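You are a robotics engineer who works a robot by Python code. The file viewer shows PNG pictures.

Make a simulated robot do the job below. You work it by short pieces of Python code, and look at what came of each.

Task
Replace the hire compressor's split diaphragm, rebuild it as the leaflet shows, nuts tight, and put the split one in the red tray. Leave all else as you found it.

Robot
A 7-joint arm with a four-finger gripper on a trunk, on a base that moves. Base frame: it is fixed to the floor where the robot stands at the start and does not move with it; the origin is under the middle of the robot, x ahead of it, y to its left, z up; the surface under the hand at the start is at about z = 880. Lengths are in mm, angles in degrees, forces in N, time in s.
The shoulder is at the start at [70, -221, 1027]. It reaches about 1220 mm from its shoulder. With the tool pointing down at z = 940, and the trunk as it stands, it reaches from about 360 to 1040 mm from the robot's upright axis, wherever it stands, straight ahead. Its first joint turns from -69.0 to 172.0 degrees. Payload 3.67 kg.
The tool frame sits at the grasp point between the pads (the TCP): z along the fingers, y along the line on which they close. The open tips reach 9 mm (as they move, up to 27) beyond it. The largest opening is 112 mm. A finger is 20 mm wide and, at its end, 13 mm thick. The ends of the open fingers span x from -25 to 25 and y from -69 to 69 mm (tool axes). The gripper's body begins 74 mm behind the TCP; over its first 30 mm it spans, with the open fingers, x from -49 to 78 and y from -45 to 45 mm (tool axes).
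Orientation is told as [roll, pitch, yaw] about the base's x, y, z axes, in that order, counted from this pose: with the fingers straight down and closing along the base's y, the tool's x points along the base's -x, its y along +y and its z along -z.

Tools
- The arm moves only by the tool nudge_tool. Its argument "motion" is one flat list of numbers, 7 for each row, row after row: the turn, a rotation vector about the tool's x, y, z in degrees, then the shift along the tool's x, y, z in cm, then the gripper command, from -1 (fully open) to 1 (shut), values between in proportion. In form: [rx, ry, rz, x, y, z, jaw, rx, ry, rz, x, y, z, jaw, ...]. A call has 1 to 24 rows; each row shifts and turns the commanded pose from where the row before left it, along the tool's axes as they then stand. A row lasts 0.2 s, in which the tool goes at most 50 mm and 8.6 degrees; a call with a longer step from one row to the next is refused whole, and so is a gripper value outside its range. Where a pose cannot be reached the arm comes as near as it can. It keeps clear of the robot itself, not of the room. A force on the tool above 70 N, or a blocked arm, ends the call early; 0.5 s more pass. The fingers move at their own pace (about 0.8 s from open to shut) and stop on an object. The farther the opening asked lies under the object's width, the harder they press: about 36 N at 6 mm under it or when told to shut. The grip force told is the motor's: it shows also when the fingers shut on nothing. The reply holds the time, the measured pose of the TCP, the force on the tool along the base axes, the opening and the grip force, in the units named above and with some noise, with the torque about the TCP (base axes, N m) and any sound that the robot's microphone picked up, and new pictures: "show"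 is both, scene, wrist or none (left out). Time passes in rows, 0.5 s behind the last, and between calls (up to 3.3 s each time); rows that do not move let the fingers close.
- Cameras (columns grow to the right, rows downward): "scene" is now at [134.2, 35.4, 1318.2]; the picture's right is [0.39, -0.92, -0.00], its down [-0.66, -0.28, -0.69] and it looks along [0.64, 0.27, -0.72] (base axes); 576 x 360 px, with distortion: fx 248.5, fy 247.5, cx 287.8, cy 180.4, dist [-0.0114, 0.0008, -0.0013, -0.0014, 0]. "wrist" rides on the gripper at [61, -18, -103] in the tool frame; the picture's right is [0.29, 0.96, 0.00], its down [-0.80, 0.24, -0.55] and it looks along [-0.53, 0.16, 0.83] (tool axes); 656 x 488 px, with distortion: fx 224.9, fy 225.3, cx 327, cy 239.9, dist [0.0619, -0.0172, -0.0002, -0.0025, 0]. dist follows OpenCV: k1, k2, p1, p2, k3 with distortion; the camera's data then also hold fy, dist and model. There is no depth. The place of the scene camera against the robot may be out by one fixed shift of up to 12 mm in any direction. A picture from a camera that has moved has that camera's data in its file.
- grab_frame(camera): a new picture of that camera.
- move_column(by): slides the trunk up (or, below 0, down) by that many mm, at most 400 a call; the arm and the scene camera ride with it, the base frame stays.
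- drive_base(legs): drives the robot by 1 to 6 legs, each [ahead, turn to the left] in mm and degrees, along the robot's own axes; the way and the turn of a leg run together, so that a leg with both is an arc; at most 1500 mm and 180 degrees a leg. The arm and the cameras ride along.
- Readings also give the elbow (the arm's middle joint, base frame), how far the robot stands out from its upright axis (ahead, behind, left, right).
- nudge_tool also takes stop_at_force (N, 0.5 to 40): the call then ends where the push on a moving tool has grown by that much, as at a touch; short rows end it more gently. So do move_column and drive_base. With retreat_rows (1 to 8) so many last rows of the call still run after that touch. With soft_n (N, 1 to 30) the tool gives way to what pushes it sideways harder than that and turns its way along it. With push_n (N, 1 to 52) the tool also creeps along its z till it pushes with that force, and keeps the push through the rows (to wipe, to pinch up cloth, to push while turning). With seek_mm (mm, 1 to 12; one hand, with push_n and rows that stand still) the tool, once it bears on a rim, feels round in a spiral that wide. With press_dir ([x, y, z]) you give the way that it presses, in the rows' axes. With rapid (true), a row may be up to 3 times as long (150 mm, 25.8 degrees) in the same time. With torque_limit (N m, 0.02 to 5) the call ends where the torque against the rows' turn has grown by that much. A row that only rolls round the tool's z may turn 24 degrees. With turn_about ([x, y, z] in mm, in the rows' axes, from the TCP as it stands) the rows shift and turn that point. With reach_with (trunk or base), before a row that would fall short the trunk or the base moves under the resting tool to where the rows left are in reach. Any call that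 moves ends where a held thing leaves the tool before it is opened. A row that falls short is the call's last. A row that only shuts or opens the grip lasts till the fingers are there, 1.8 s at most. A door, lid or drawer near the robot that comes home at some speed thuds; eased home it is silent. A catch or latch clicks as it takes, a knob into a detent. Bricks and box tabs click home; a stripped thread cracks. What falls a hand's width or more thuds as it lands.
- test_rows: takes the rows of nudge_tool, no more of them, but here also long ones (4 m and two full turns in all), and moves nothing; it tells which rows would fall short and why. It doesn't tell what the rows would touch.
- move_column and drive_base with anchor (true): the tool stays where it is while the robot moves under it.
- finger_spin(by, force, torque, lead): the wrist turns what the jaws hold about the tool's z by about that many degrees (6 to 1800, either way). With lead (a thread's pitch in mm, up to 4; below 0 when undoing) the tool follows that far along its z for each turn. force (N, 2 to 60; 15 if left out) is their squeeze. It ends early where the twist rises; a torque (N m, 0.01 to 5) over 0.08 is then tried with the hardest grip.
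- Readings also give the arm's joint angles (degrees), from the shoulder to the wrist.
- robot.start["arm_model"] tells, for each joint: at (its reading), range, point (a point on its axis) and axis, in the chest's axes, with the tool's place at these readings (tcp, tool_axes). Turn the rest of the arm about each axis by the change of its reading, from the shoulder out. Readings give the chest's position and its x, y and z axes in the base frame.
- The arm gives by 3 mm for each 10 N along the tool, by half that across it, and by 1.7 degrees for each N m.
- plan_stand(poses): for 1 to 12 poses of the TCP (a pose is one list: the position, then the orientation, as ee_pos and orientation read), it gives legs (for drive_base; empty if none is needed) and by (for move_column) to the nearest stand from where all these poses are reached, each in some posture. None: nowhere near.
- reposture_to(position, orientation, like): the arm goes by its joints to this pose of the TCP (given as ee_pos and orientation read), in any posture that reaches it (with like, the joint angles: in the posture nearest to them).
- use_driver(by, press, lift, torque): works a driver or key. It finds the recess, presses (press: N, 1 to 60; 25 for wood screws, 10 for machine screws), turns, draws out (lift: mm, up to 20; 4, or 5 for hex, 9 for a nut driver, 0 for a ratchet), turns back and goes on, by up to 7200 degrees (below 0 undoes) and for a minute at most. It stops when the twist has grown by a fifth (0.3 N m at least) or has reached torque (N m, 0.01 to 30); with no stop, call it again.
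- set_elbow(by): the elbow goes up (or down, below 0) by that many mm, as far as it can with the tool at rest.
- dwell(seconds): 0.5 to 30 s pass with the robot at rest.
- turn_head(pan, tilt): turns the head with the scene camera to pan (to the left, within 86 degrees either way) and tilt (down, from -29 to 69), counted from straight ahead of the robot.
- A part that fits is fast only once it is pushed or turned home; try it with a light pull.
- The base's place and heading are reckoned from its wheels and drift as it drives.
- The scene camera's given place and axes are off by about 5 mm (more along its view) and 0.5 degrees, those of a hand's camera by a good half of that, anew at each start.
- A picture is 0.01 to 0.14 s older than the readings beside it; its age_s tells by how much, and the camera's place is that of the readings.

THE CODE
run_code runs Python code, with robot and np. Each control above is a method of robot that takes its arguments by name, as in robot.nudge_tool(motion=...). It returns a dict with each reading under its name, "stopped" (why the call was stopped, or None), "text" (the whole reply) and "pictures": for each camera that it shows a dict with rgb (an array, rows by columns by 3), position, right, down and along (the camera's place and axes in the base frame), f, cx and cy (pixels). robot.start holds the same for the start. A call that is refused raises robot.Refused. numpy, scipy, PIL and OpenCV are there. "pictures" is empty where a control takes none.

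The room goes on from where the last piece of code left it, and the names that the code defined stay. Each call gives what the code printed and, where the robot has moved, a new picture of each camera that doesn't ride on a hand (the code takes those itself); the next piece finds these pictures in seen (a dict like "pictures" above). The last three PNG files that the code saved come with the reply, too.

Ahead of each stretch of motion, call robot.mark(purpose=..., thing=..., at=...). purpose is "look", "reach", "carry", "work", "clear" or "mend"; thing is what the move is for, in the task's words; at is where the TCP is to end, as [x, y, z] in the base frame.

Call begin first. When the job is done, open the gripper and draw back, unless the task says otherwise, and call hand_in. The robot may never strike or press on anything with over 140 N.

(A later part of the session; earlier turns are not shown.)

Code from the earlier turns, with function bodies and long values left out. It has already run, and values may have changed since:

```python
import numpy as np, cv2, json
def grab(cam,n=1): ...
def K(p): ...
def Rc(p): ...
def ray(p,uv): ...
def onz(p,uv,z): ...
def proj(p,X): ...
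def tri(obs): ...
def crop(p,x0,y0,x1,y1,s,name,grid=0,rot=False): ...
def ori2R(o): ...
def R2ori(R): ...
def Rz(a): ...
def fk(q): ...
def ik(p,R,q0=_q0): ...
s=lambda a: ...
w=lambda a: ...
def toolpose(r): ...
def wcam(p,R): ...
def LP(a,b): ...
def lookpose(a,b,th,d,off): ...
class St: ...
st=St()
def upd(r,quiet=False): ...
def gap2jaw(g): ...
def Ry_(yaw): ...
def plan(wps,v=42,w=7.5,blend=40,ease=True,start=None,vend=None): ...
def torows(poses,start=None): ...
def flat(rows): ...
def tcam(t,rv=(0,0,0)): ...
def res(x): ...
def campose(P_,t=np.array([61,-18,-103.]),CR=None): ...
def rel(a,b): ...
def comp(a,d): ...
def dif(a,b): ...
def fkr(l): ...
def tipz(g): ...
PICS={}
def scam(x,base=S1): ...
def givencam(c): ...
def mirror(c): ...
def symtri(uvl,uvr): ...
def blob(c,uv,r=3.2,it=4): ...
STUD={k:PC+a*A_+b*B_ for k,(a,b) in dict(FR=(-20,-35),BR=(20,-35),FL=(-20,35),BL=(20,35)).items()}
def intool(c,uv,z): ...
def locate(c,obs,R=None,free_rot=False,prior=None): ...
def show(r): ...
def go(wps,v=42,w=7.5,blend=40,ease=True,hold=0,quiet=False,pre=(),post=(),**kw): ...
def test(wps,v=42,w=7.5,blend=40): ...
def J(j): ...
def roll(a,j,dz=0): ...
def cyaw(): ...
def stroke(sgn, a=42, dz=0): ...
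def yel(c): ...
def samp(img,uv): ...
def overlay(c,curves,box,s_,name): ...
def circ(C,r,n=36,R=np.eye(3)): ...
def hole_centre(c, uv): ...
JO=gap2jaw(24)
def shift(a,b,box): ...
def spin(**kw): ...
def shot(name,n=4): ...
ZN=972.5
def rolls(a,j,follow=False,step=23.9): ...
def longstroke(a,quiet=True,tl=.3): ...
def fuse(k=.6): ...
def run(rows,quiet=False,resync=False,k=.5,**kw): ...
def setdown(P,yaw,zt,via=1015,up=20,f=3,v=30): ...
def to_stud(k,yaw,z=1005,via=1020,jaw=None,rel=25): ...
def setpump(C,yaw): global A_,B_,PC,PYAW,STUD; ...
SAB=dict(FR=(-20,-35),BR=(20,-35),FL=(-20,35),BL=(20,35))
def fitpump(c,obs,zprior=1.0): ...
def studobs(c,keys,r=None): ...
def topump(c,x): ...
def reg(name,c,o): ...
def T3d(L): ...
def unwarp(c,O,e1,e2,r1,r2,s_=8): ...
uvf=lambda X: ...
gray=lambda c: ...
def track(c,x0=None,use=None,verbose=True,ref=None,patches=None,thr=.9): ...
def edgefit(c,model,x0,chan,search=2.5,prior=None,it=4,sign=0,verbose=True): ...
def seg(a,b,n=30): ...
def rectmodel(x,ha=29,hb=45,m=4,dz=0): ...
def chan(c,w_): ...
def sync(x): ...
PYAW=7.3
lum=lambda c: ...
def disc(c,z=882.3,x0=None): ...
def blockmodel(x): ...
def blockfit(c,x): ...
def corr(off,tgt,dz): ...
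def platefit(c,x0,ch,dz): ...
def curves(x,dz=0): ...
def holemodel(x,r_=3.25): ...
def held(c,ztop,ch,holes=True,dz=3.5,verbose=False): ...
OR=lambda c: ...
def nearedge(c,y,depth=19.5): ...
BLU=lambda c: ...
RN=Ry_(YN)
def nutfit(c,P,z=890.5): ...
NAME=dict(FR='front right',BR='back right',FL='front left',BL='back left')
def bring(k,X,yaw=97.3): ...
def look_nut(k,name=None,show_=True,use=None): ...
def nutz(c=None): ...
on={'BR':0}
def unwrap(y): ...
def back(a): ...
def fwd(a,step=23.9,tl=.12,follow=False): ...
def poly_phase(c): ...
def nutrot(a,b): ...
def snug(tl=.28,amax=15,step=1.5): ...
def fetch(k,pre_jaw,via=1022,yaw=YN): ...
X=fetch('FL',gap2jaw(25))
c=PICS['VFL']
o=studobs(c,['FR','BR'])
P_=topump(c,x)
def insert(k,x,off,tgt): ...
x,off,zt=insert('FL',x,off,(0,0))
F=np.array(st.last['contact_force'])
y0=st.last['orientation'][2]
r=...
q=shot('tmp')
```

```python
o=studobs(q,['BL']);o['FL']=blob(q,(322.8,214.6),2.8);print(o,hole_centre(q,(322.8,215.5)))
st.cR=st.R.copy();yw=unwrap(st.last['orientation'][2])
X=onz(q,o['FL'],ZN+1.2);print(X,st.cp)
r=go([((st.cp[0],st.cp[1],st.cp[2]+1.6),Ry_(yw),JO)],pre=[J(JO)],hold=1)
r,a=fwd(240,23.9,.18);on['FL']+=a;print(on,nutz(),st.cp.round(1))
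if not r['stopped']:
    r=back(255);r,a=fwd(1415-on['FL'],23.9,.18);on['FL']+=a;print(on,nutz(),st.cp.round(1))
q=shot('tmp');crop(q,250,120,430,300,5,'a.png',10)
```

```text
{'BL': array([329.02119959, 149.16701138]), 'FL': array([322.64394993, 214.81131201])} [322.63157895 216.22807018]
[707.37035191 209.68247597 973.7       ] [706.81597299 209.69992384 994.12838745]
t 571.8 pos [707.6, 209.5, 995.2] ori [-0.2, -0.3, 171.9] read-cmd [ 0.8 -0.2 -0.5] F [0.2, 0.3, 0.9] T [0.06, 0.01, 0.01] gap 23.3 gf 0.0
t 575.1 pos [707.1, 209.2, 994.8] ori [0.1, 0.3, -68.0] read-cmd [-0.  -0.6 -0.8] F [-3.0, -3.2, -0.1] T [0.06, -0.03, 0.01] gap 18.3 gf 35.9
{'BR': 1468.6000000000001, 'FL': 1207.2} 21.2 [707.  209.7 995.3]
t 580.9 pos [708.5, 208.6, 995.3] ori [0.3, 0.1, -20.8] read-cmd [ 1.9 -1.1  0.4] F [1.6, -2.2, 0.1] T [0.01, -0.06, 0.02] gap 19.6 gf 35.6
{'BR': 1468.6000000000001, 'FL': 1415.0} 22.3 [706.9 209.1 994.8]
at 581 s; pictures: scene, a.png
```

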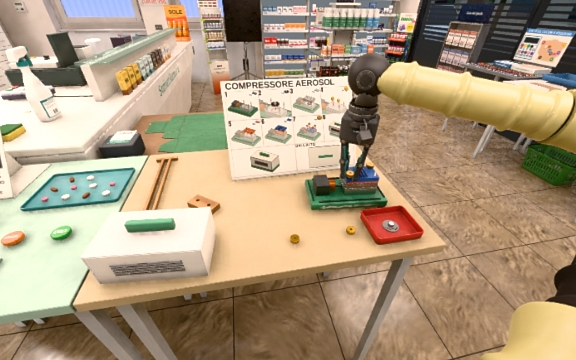

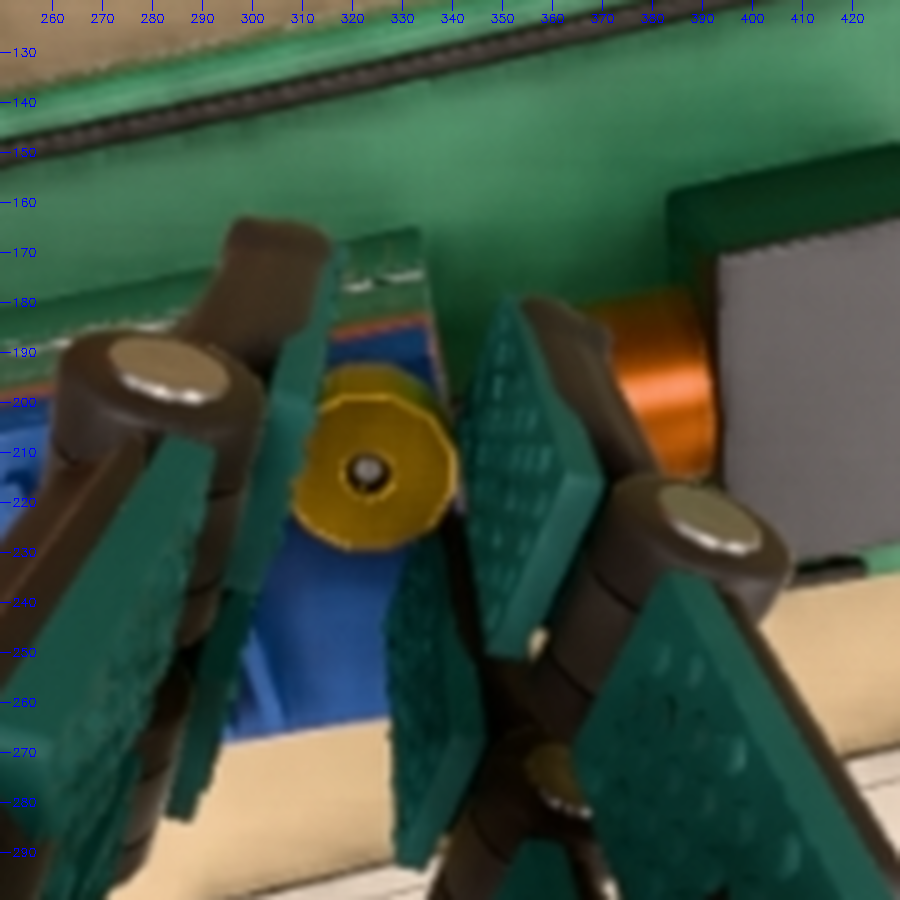

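```python
y0=st.last['orientation'][2]
r=run([roll(4,1)]*10,torque_limit=.24,k=0);on['FL']+=y0-r['orientation'][2];print(on)
if not r['stopped'] and r['wrist_torque'][2]<.22:
    y0=r['orientation'][2];r=snug(max(.1,.27-r['wrist_torque'][2]*.5),15);on['FL']+=y0-r['orientation'][2];print(on,r['joint angles'])
```

```text
t 583.7 pos [708.2, 209.0, 995.3] ori [-0.2, 0.4, -60.6] read-cmd [ 1.3 -0.1  0.5] F [-1.9, -1.5, 0.8] T [-0.07, 0.03, 0.17] gap 18.9 gf 35.7
{'BR': 1468.6000000000001, 'FL': 1454.8}
t 586.0 pos [708.2, 209.0, 995.3] ori [-0.2, 0.2, -75.4] read-cmd [ 1.3 -0.1  0.5] F [-2.8, -2.4, 0.0] T [-0.05, 0.1, 0.22] gap 18.4 gf 35.6
   turned 14.8
{'BR': 1468.6000000000001, 'FL': 1469.6} [151.5, 74.0, 43.8, 119.7, -70.5, -95.1, 143.1]
at 586 s; pictures: scene
```

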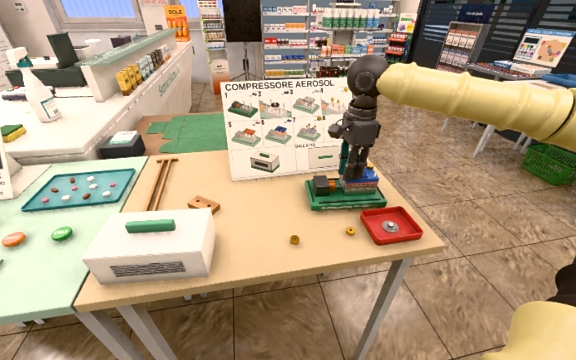

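```python
fuse(.6);setpump((731.3,177.0),7.4)
X=fetch('FR',gap2jaw(25))
```

```text
t 591.5 pos [583.1, 218.7, 924.9] ori [0.2, -0.5, 100.3] read-cmd [-0.5  0.4  0.9] F [-0.1, -0.3, -0.4] T [0.02, -0.03, 0.03] gap 33.5 gf 0.0
nut at [583.58 215.32 890.5 ] [-2.000e-02 -3.000e+00  8.905e+02]
at 591 s; pictures: scene, b.png
```

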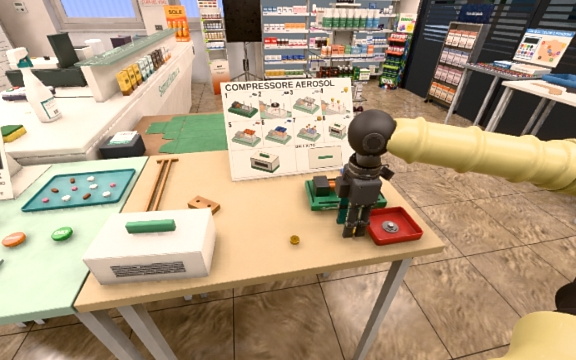

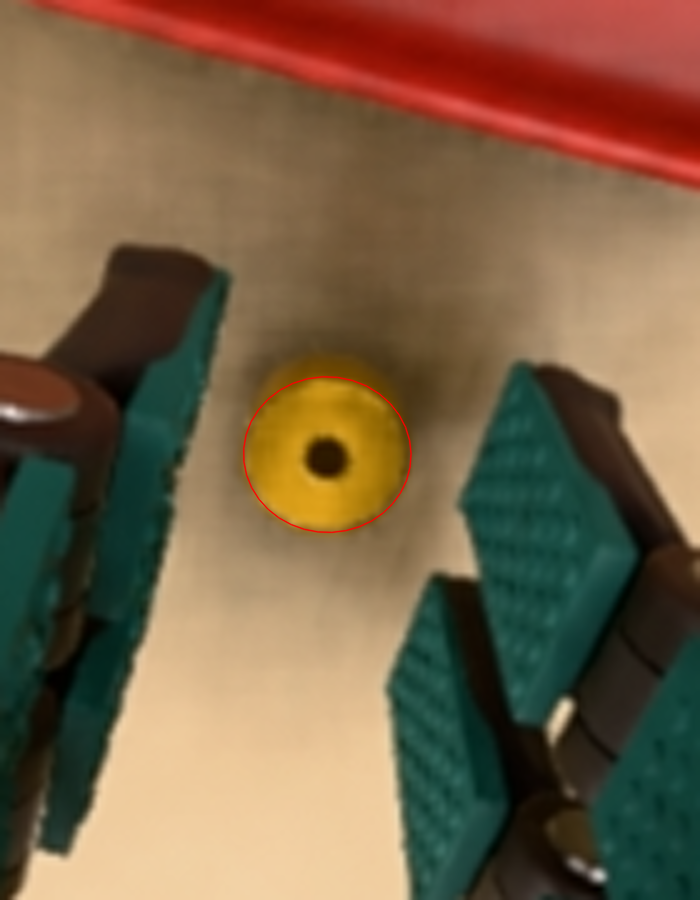

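```python
x,off,zt=bring('FR',X)
```

```text
t 593.6 pos [583.5, 215.9, 914.0] ori [0.3, -0.7, 100.3] read-cmd [-0.1  0.6  2. ] F [-0.3, 0.2, 2.5] T [0.02, 0.03, -0.02] gap 19.4 gf 35.8 mean force: [-0.11, 0.4, 0.63]
t 596.3 pos [718.9, 138.9, 1010.0] ori [0.4, -0.3, 97.7] read-cmd [ 2.9 -0.8 -2. ] F [0.1, 0.1, -0.2] T [-0.02, 0.0, 0.01] gap 19.4 gf 36.2
t 597.2 pos [716.4, 138.8, 1006.3] ori [0.4, -0.3, 97.7] read-cmd [ 0.4 -0.9 -0.7] F [-1.6, -0.7, 0.9] T [-0.01, -0.04, 0.0] gap 19.4 gf 35.8
track [7.3181e+02 1.7683e+02 7.3000e-01 7.5000e+00] [0, 1, 2, 4, 6, 8, 9] rms 0.2
hole [323.32 214.44] nut top in tool z 21.9  nut bottom vs stud (a,b,z) [-7.7000e-01  4.4000e-01  9.7437e+02]
at 597 s; pictures: scene, a.png
```

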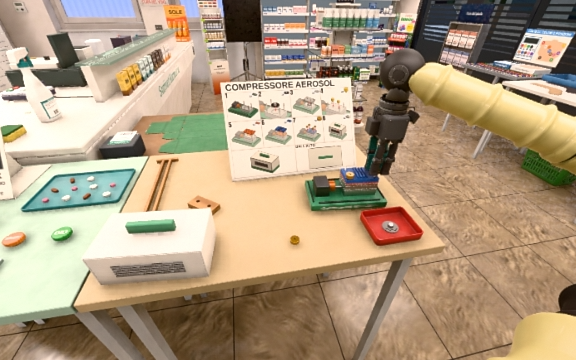

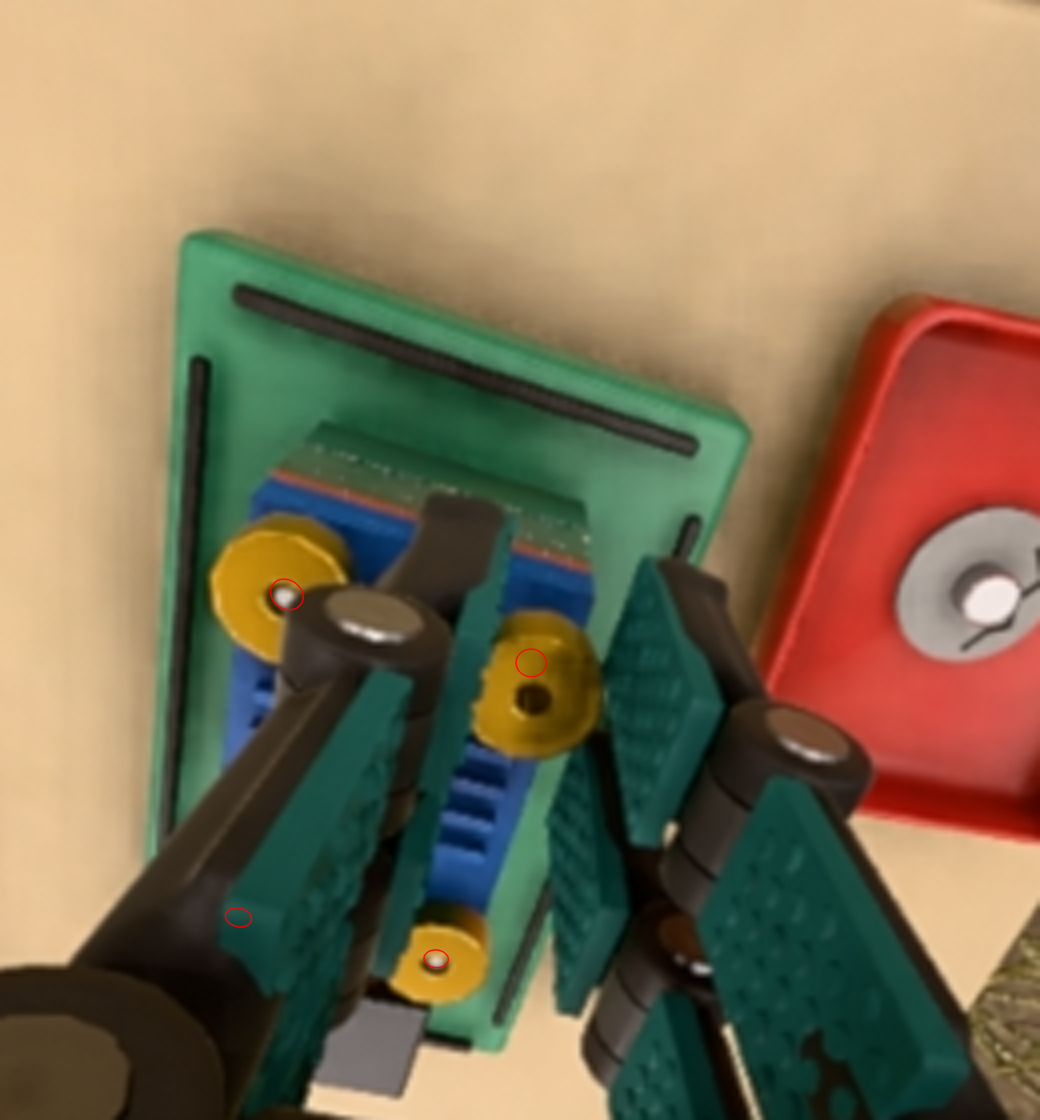

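```python
st.cp[2]-=x[2];setpump(x[:2],x[3])
st.cR=ori2R([.3,-.35,97.65]);Rk=Ry_(97.5)
p1=corr(off,(0.1,.4),-.3)
r=go([(p1,Rk)],k=0,turn_about=[0,0,32]) if False else go([(p1,Rk)],k=0)
x,off,zt=look_nut('FR',show_=False);st.cp[2]-=x[2]
p1=corr(off,(0.1,.4),-.6)
r=go([(p1,Rk),(p1+[0,0,-9.5],Rk)],v=1.2,ease=False,blend=0,stop_at_force=4,k=0)
x,off,zt=look_nut('FR')
```

```text
t 597.6 pos [716.6, 141.4, 1005.6] ori [0.1, -0.3, 97.2] read-cmd [-0.2  1.6 -0.4] F [-0.5, -0.5, -1.1] T [0.01, -0.02, 0.0] gap 19.4 gf 36.3
track [7.3227e+02 1.7651e+02 3.2000e-01 7.4100e+00] [0, 1, 2, 4, 6, 8, 9] rms 0.17
hole [323.46 214.46] nut top in tool z 21.8  nut bottom vs stud (a,b,z) [-9.0000e-02  7.5000e-01  9.7385e+02]
t 598.8 pos [716.8, 141.0, 1005.9] ori [0.0, -0.4, 97.1] read-cmd [-0.   1.2  0.3] F [-1.8, 1.9, 1.2] T [0.06, 0.05, -0.01] gap 19.4 gf 36.2 stopped in row 3: the force on the tool changed by as much as was asked; the commanded pose now lies on the row's line, as far along as the tool got
track [ 7.3216e+02  1.7683e+02 -3.0000e-02  7.3700e+00] [0, 1, 2, 4, 6, 8, 9] rms 0.18
hole [323.59 214.69] nut top in tool z 21.5  nut bottom vs stud (a,b,z) [6.0000e-02 4.5000e-01 9.7418e+02]
at 599 s; pictures: scene, a.png
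```

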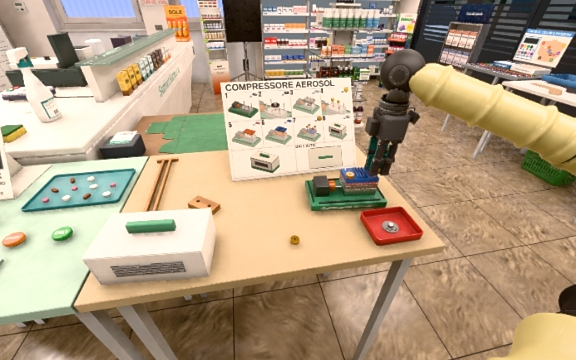

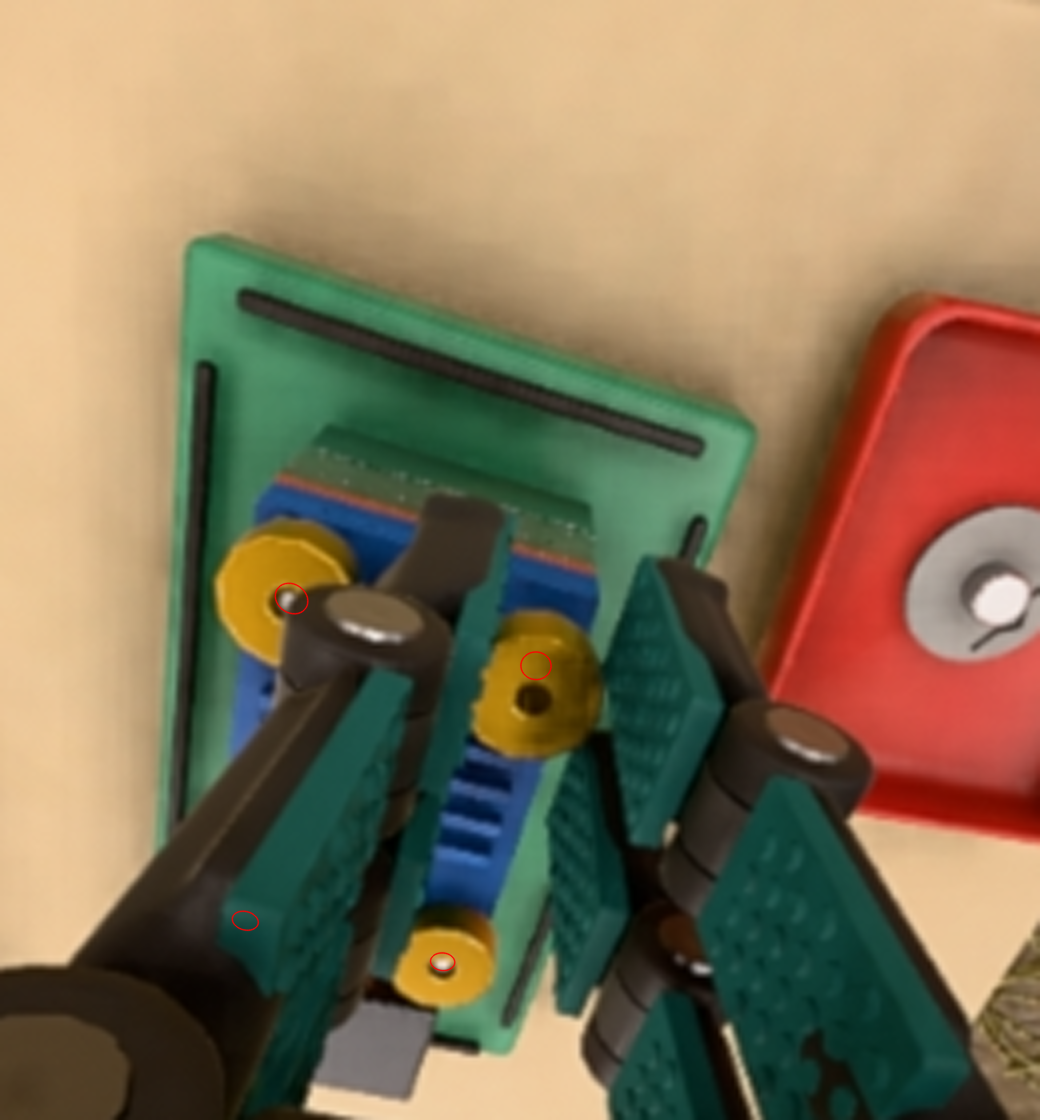

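```python
r=run([J(st.jaw)]*4,push_n=5,seek_mm=2,resync=True,k=.5)
x,off,zt=look_nut('FR')
```

```text
t 602.1 pos [716.5, 138.9, 996.6] ori [-0.3, 0.1, 97.2] read-cmd [0. 0. 0.] F [-2.6, 1.9, 0.6] T [0.06, 0.06, 0.03] gap 19.4 gf 36.0 mean force: [-0.68, 1.52, 2.85] the tool went since the first touch: [-0.6, 0.8, -7.7] stopped in row 4: it sank and bears again, or is held from two sides; the commanded pose is now the measured one
track [732.17 175.86  -1.37   7.53] [0, 1, 2, 4, 8, 9] rms 0.2
hole [323.12 214.5 ] nut top in tool z 21.8  nut bottom vs stud (a,b,z) [-3.6000e-01  9.0000e-01  9.6596e+02]
at 602 s; pictures: scene, a.png
```

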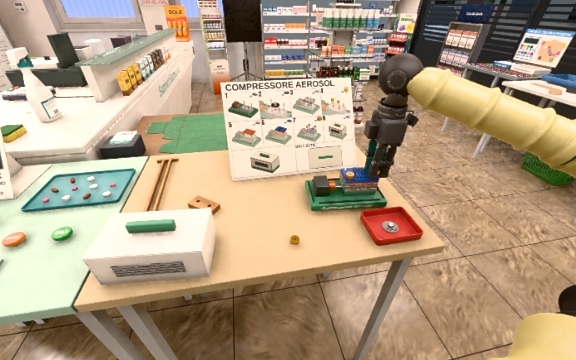

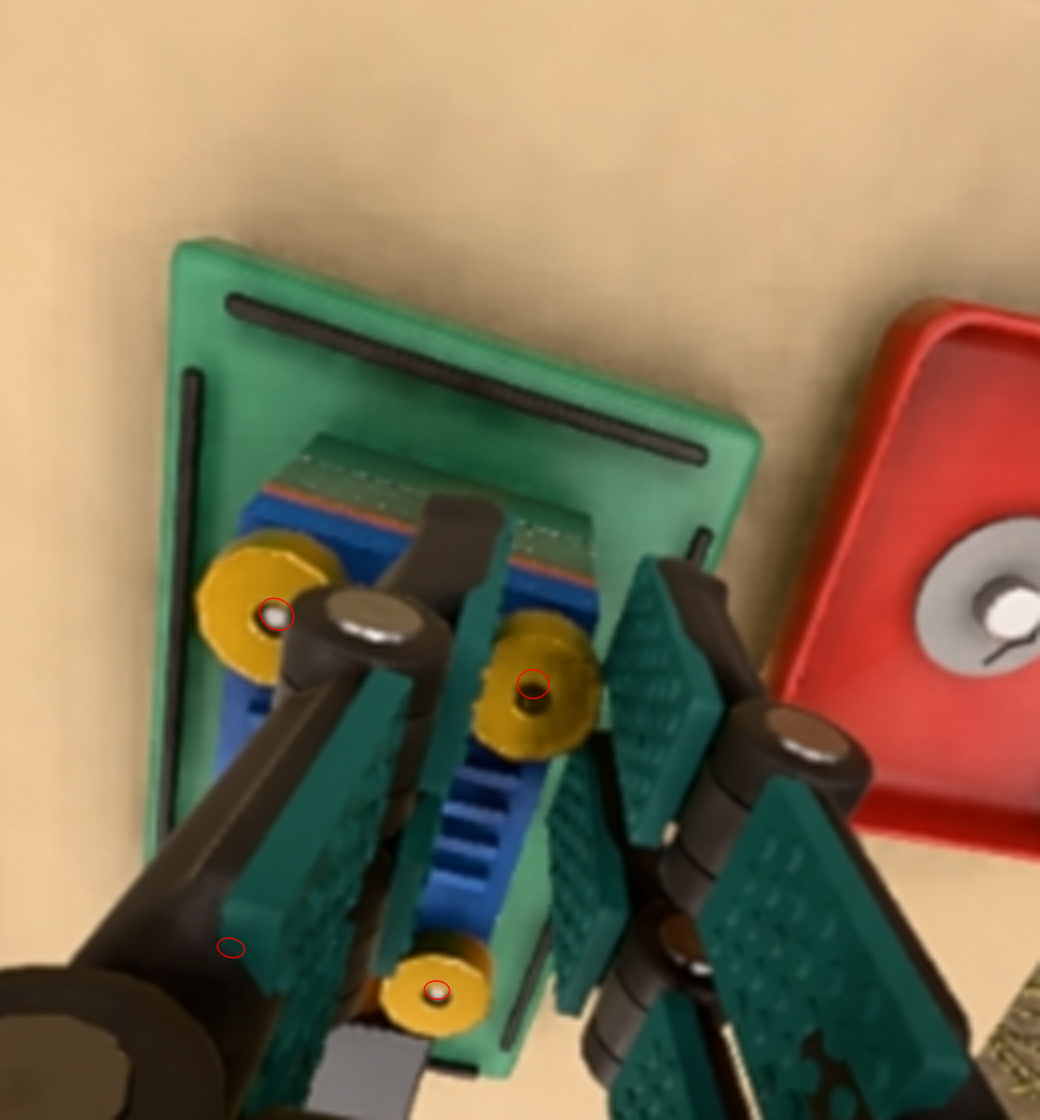

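```python
st.cp[2]-=x[2];setpump(x[:2],7.4)
robot.mark(purpose='work',thing='front right nut (screw down)',at=(STUD['FR']+[0,0,995]).tolist())
def short_down(k,dz=.075,n=31):
    F=np.array(st.last['contact_force']);y0=st.last['orientation'][2]
    r=go([(st.cp+[.08*F[0],.08*F[1],0],Ry_(PYAW+90-22),1)],w=8,ease=False,k=0);on[k]=y0-r['orientation'][2]
    done=0
    while done<n:
        m=min(3,n-done);r=run(sum([stroke(1,44,dz) for _ in range(m)],[]),quiet=True);done+=m;on[k]+=44*m
        c=shot('tmp',2);print(round(on[k]),st.cp.round(1),r['orientation'],r['contact_force'],r['wrist_torque'],r['finger_gap'],nutz(c))
        if r['stopped'] or abs(r['wrist_torque'][2])>.14 or r['contact_force'][2]>7: break
    crop(c,250,120,430,300,5,'a.png',10)
short_down('FR')
```

```text
t 603.0 pos [716.8, 139.0, 996.6] ori [-0.2, 0.3, 75.4] read-cmd [ 0.7 -0.6 -1.2] F [-1.8, -2.4, -1.2] T [-0.02, 0.0, 0.01] gap 19.4 gf 36.1
154 [716.  139.9 997.3] [0.1, 0.0, 75.3] [0.4, -0.7, -0.1] [-0.02, -0.01, 0.03] 18.4 21.0
286 [716.5 140.4 996.7] [0.1, 0.3, 75.2] [3.0, -2.0, 1.2] [0.01, 0.0, 0.0] 19.6 23.0
418 [716.8 140.3 997.2] [0.1, 0.2, 75.5] [1.1, -2.7, 0.6] [-0.06, -0.03, -0.01] 18.9 22.3
550 [716.7 140.4 997.1] [-0.2, 0.0, 75.4] [2.7, -0.5, 0.1] [-0.03, -0.04, 0.04] 20.1 23.6
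682 [716.7 140.4 997. ] [-0.1, 0.0, 75.4] [1.8, -3.7, 0.7] [-0.04, -0.05, 0.0] 18.6 22.2
814 [716.8 140.5 996.6] [0.0, 0.0, 75.1] [2.4, -1.9, 1.6] [-0.05, 0.03, 0.02] 19.6 24.2
946 [716.9 140.6 996.5] [0.0, -0.1, 75.2] [1.4, -1.0, 0.2] [-0.03, -0.01, -0.01] 19.6 24.2
1078 [717.1 141.3 996.4] [-0.3, 0.0, 75.7] [5.2, 2.3, 0.0] [0.08, -0.07, 0.03] 19.7 26.0
1210 [717.1 140.4 996.4] [-0.1, 0.2, 74.9] [1.7, -4.2, -0.4] [-0.07, 0.0, 0.05] 18.6 23.7
1342 [717.4 140.3 996.4] [-0.1, 0.1, 75.1] [2.8, 2.0, 0.1] [0.04, -0.08, 0.04] 20.1 25.9
1386 [716.7 140.1 996.6] [0.0, 0.2, 75.1] [4.0, -1.9, 1.3] [-0.04, -0.03, -0.01] 18.8 23.9
at 681 s; pictures: scene, a.png
```

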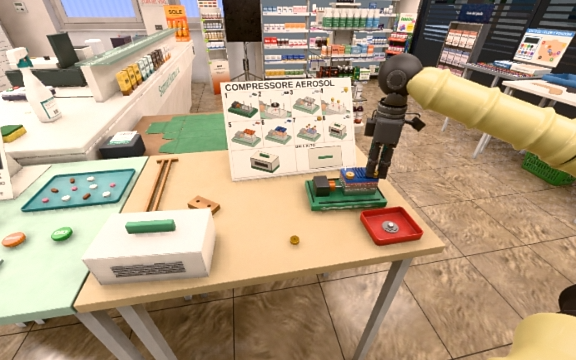

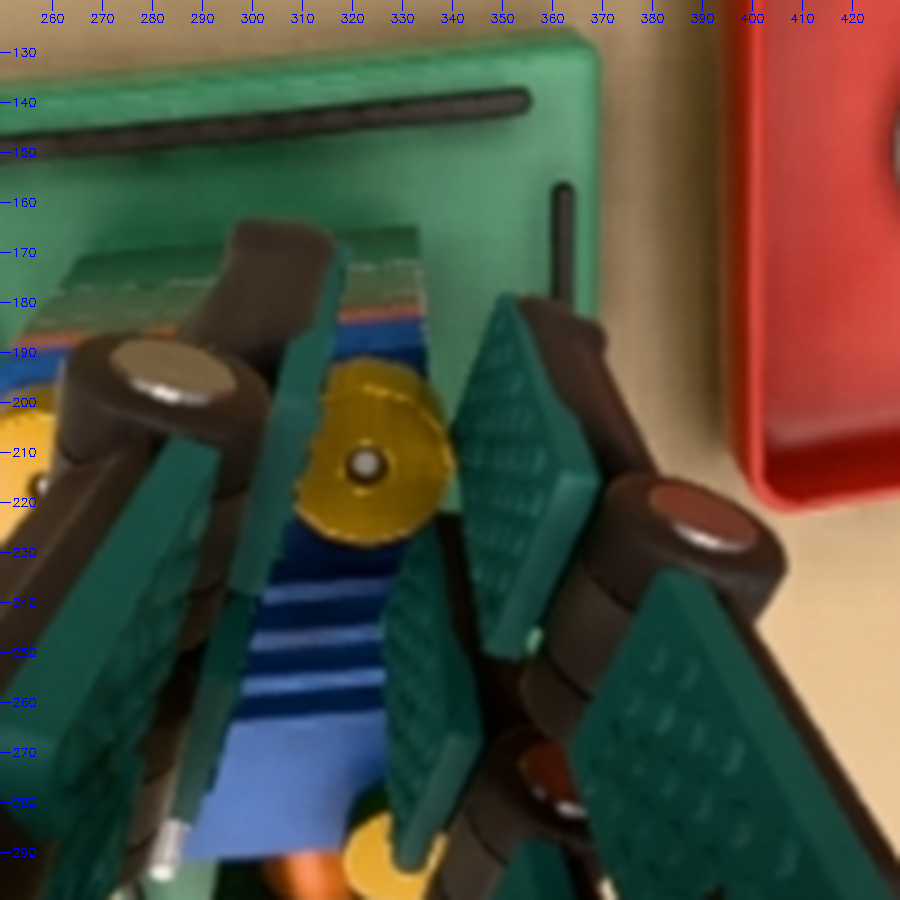

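```python
def final_stroke(k,dz=0,a=44,step=4,tl=.24):
    y1=PYAW+90+22;cur=cyaw();bk=y1-cur
    r=run([J(JO)]+[roll(-bk/2,JO,dz/2)]*2,quiet=True)
    y0=r['orientation'][2];n=int(round(a/step))
    r=run([J(1)]+[roll(a/n,1)]*n,torque_limit=tl,k=0);on[k]+=y0-r['orientation'][2]
    if r['stopped']: st.cR=Ry_(r['orientation'][2])
    print('   ',k,round(on[k],1),nutz());return r
r=final_stroke('FR',dz=1.8,step=8.8,tl=.2)
if not r['stopped']: r=final_stroke('FR',a=40,step=4,tl=.25)
```

```text
t 684.5 pos [717.4, 140.5, 995.3] ori [0.1, 0.1, 75.6] read-cmd [0.9 0.2 0.4] F [5.9, 0.1, 0.1] T [-0.03, -0.08, 0.14] gap 19.7 gf 36.3
    FR 1429.6 23.1
t 689.0 pos [716.9, 140.0, 995.4] ori [-0.2, 0.3, 106.4] read-cmd [ 0.4 -0.5  0.2] F [0.2, -1.4, 0.2] T [0.02, -0.1, -0.07] gap 18.9 gf 35.7 stopped in row 5: the torque grew by the amount asked; the commanded pose is now the measured one
    FR 1442.7 21.3
at 689 s; pictures: scene
```

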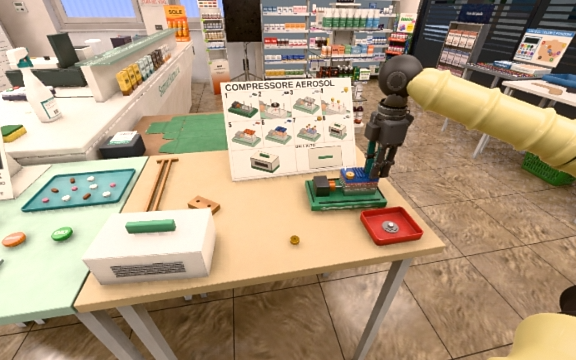

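```python
def confirm(k,goal=.22,maxn=5):
    for i in range(maxn):
        if cyaw()-5<PYAW+90-23: print('end of window');break
        y0=st.last['orientation'][2];r=run([roll(1.7,1)]*3,k=0);on[k]+=y0-r['orientation'][2]
        if r['wrist_torque'][2]>=goal: break
    print(on);return r
r=confirm('FR')
q=shot('tmp');crop(q,220,120,430,300,5,'a.png',10);track(q)
```

```text
t 689.8 pos [717.0, 140.0, 995.4] ori [-0.2, 0.3, 102.4] read-cmd [ 0.5 -0.5  0.2] F [2.2, -2.1, -0.1] T [-0.07, -0.01, 0.3] gap 18.5 gf 36.4
{'BR': 1468.6000000000001, 'FL': 1469.6, 'FR': 1446.6999999999998}
track [ 7.3261e+02  1.7712e+02 -3.6000e-01  7.0200e+00] [0, 1, 4, 8, 9] rms 0.18
at 690 s; pictures: scene, a.png
```

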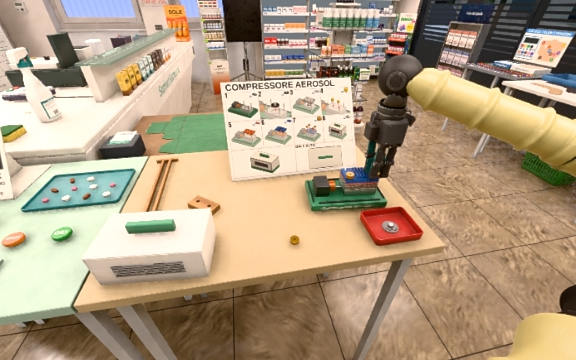

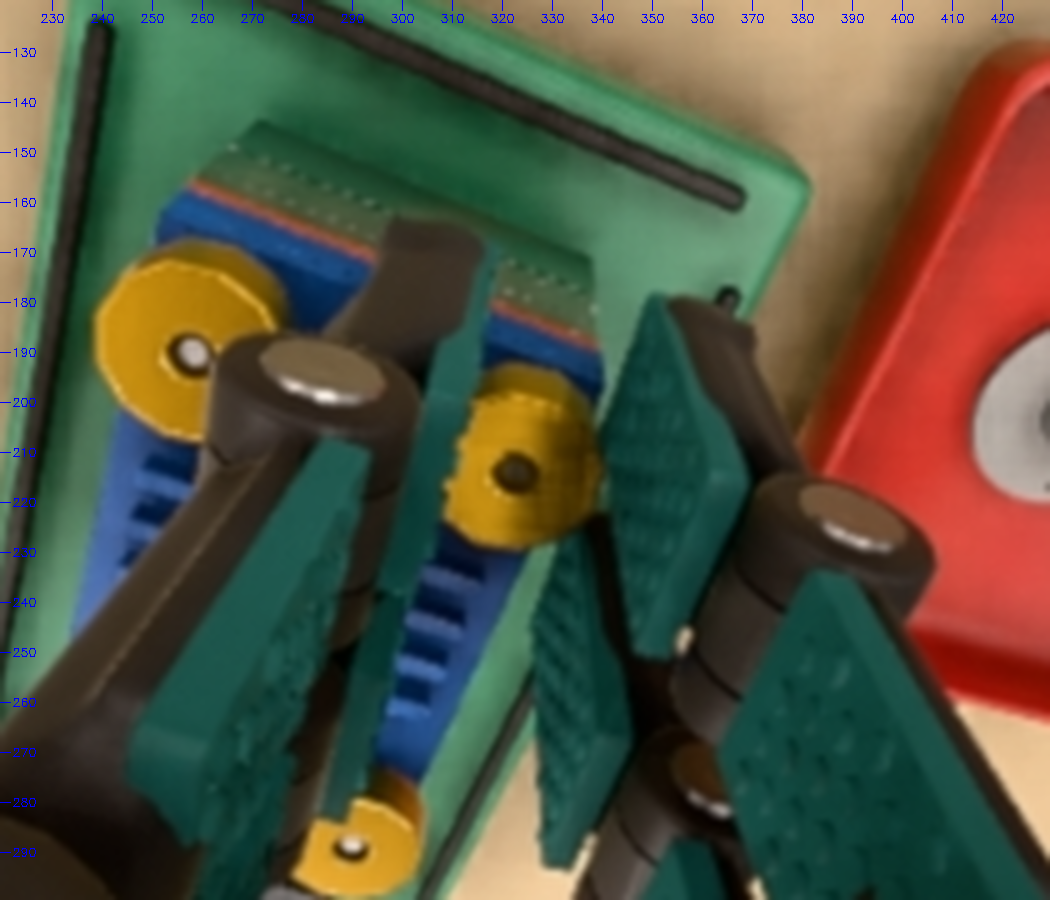

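```python
fuse(.6);setpump((731.8,177.0),7.3)
X=fetch('BL',JO)
```

```text
t 693.7 pos [546.8, 351.2, 922.8] ori [-0.3, 0.4, 100.3] read-cmd [-1.5 -0.5 -1.2] F [-0.7, -0.6, 0.0] T [0.0, 0.03, -0.01] gap 33.8 gf 0.1
nut at [549.93 351.57 890.5 ] [ 1.580e+00 -1.700e-01  8.905e+02]
at 694 s; pictures: scene, b.png
```

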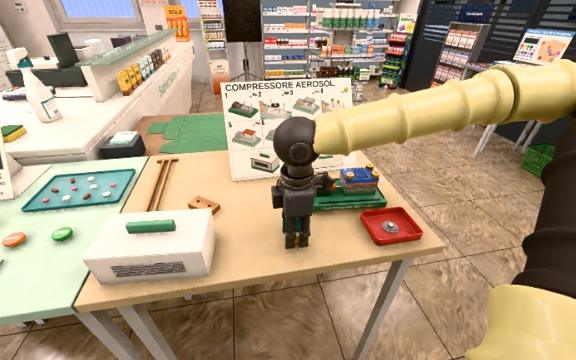

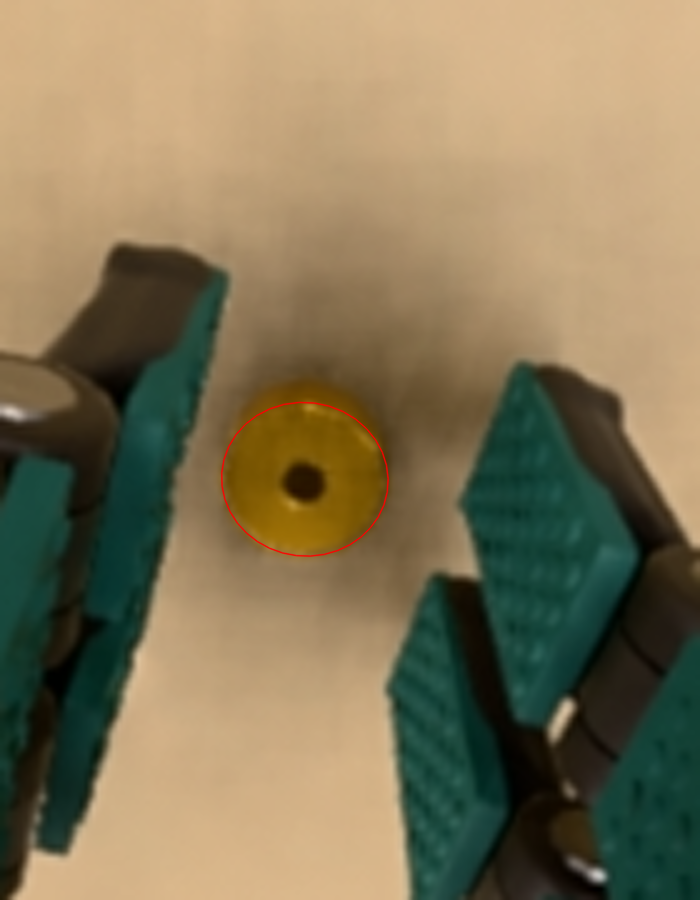

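```python
st.cR=ori2R([-.25,.35,100.2])
def bring(k,X,yaw=97.3):
    r=go([((X[0],X[1],912.),RN,gap2jaw(28))],v=6,post=[J(gap2jaw(12)),J(gap2jaw(12))])
    robot.mark(purpose='carry',thing=NAME[k]+' nut',at=(STUD[k]+[0,0,998]).tolist())
    Rk=Ry_(yaw)
    r=go([((st.cp[0],st.cp[1],1032),None),(STUD[k]+[0,0,1028],Rk),(STUD[k]+[0,0,1013],Rk)],v=32,blend=20)
    r=go([(STUD[k]+[0,0,1008],Rk)],v=2,ease=False,stop_at_force=3,k=0)
    return look_nut(k)
x,off,zt=bring('BL',X)
c=PICS['VBL'];o=studobs(c,['FR','BR','FL']);P_=topump(c,x);print({k:onz(P_,uv,ZN).round(2) for k,uv in o.items()})
```

```text
t 695.8 pos [549.3, 350.5, 912.0] ori [0.0, -0.3, 100.3] read-cmd [-0.6 -1.1  0. ] F [-0.3, -0.8, -0.1] T [0.01, 0.0, 0.03] gap 18.6 gf 35.9 mean force: [-0.31, 0.34, -0.25]
t 699.0 pos [747.3, 214.2, 1010.4] ori [-0.3, 0.0, 97.6] read-cmd [ 0.1 -0.1 -2.6] F [0.3, 0.4, -0.7] T [0.01, 0.04, 0.0] gap 18.6 gf 35.9
t 700.0 pos [747.4, 214.2, 1008.5] ori [-0.3, 0.0, 97.6] read-cmd [ 0.2 -0.1  0.5] F [1.2, -0.7, -0.1] T [-0.03, 0.02, 0.0] gap 18.6 gf 36.0
track [ 7.3277e+02  1.7716e+02 -2.5000e-01  7.4600e+00] [0, 1, 9, 10] rms 0.22
hole [322.77 216.94] nut top in tool z 18.6  nut bottom vs stud (a,b,z) [-7.4000e-01 -9.0000e-02  9.7965e+02]
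{'FR': array([-20.72, -35.46, 972.5 ]), 'BR': array([ 19.48, -35.23, 972.5 ]), 'FL': array([-23.64,  34.72, 972.5 ])}
at 700 s; pictures: scene, a.png
```

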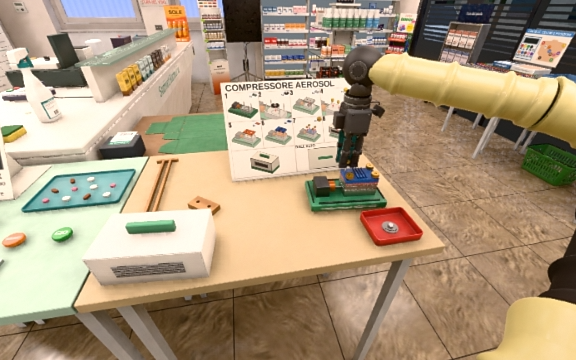

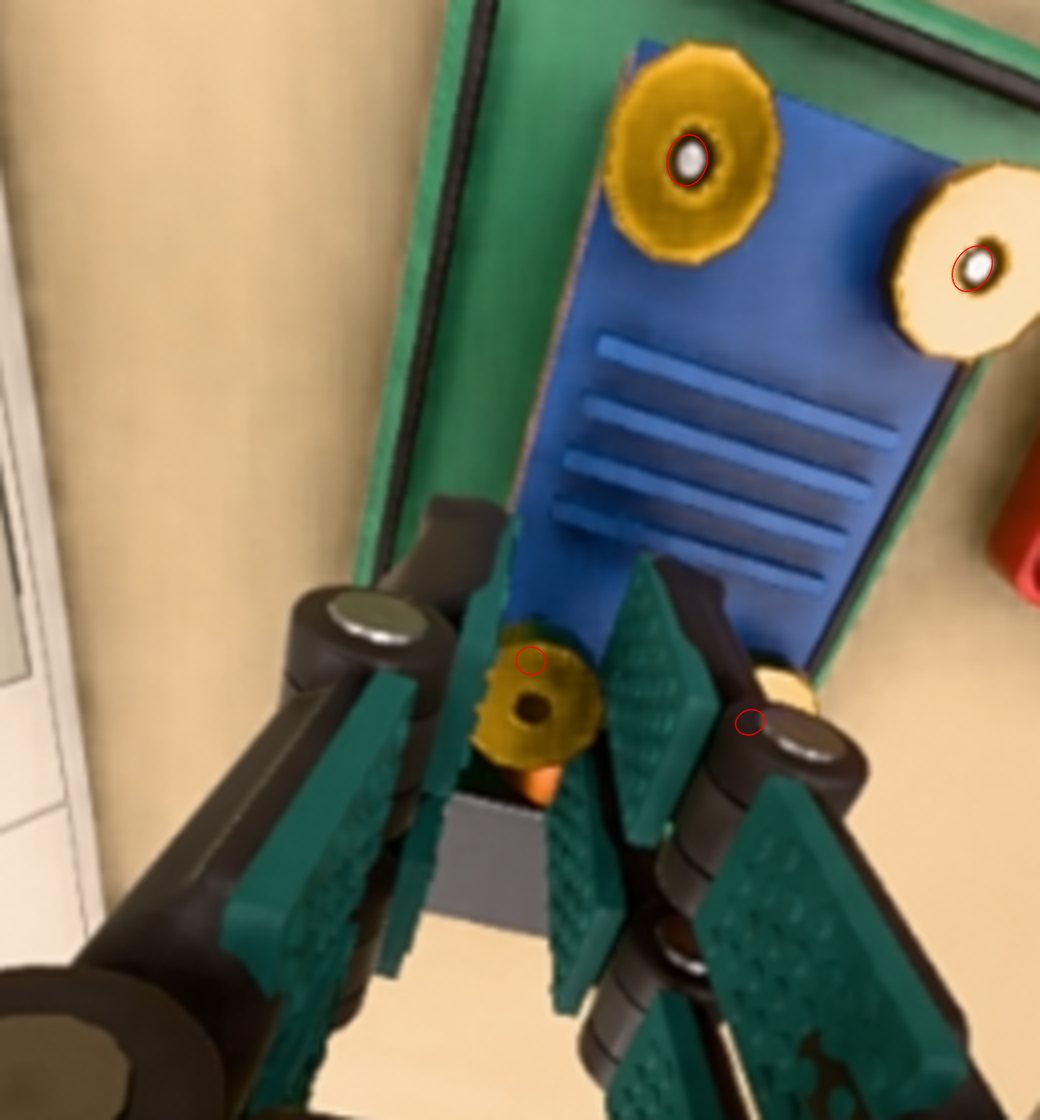

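```python
x,off,zt=insert('BL',x,off,(-.45,0))
```

```text
t 701.1 pos [747.2, 214.8, 1004.5] ori [-0.3, 0.0, 97.6] read-cmd [-0.3  0.4  1.3] F [-0.5, 0.0, 0.5] T [0.0, 0.02, 0.01] gap 18.6 gf 35.8
track [732.67 176.61  -0.99   7.46] [0, 1, 9, 10] rms 0.43
hole [322.77 216.94] nut top in tool z 18.6  nut bottom vs stud (a,b,z) [-2.7000e-01  5.4000e-01  9.7559e+02]
t 703.2 pos [747.6, 213.8, 996.3] ori [0.0, -0.1, 97.6] read-cmd [ 0.2 -0.  -0. ] F [-1.1, 2.8, 1.8] T [0.08, 0.12, 0.01] gap 18.6 gf 36.0 stopped in row 8: the force on the tool changed by as much as was asked; the commanded pose now lies on the row's line, as far along as the tool got
track [732.67 176.38   1.17   7.45] [0, 1] rms 0.0
hole [322.76 216.73] nut top in tool z 18.8  nut bottom vs stud (a,b,z) [-5.8000e-01  2.7000e-01  9.6634e+02]
at 703 s; pictures: scene, a.png
```

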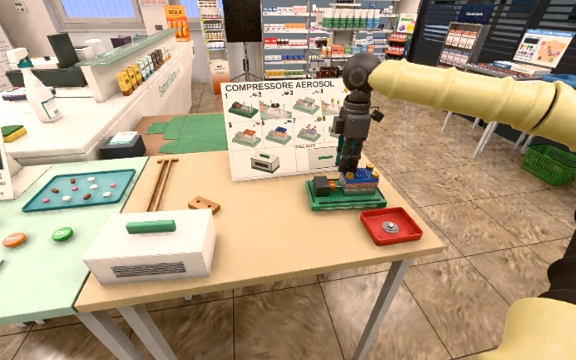

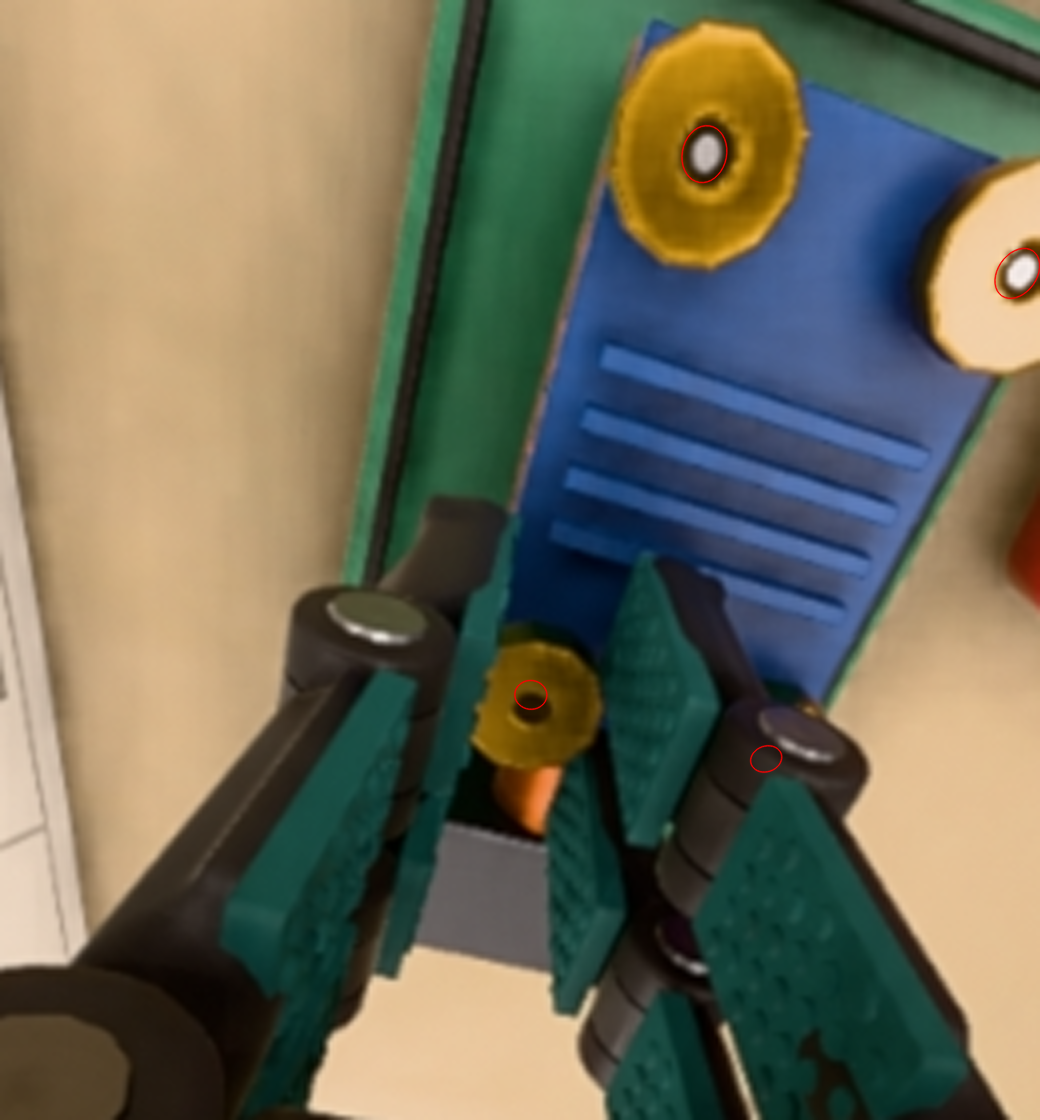

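```python
st.cp[2]-=x[2]*.6;setpump(x[:2],7.4)
robot.mark(purpose='work',thing='back left nut (screw down)',at=(STUD['BL']+[0,0,995]).tolist())
short_down('BL',dz=0,n=31)
```

```text
t 704.2 pos [747.6, 213.8, 996.2] ori [0.1, -0.1, 75.6] read-cmd [ 0.3 -0.3  0.6] F [-2.4, -1.6, -0.7] T [-0.04, -0.03, 0.05] gap 18.6 gf 35.4
154 [747.7 214.2 995.3] [0.0, 0.0, 75.3] [-1.3, -2.1, 1.7] [0.0, 0.0, 0.01] 19.2 19.6
286 [747.6 214.3 994.7] [-0.1, -0.2, 75.5] [-2.0, 2.5, -0.1] [-0.03, -0.02, 0.03] 18.7 18.6
418 [747.5 214.3 994.8] [0.1, -0.2, 75.4] [-2.4, 1.8, -0.2] [-0.08, -0.02, 0.04] 18.7 19.6
550 [747.6 214.3 994.7] [0.2, -0.2, 75.2] [-1.1, -2.2, 0.4] [-0.04, 0.04, 0.03] 18.7 19.6
682 [747.2 214.4 994.6] [-0.1, -0.3, 75.2] [-1.6, 1.4, 0.3] [0.0, -0.04, 0.01] 18.5 19.6
814 [747.  214.6 995. ] [-0.2, -0.3, 75.8] [1.8, 0.8, 0.4] [0.13, -0.02, 0.02] 19.6 21.0
946 [747.2 214.6 995.2] [0.0, -0.1, 75.4] [-2.1, -2.8, 1.0] [-0.02, 0.02, 0.02] 18.4 21.5
1078 [747.3 214.  994.8] [0.2, 0.0, 75.7] [-2.7, -1.1, 0.6] [-0.04, -0.04, -0.01] 19.6 19.3
1210 [747.6 213.9 995.4] [0.0, -0.1, 75.4] [-0.8, -2.9, 0.4] [-0.01, 0.03, 0.02] 18.5 22.0
1342 [747.7 214.2 995.1] [0.1, -0.2, 75.5] [-2.3, 2.4, 0.6] [0.01, -0.03, 0.02] 18.7 21.7
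1386 [747.6 214.2 995.1] [0.2, -0.3, 75.7] [-1.6, 1.0, 0.5] [-0.03, 0.02, 0.02] 18.4 22.0
at 780 s; pictures: scene, a.png
```

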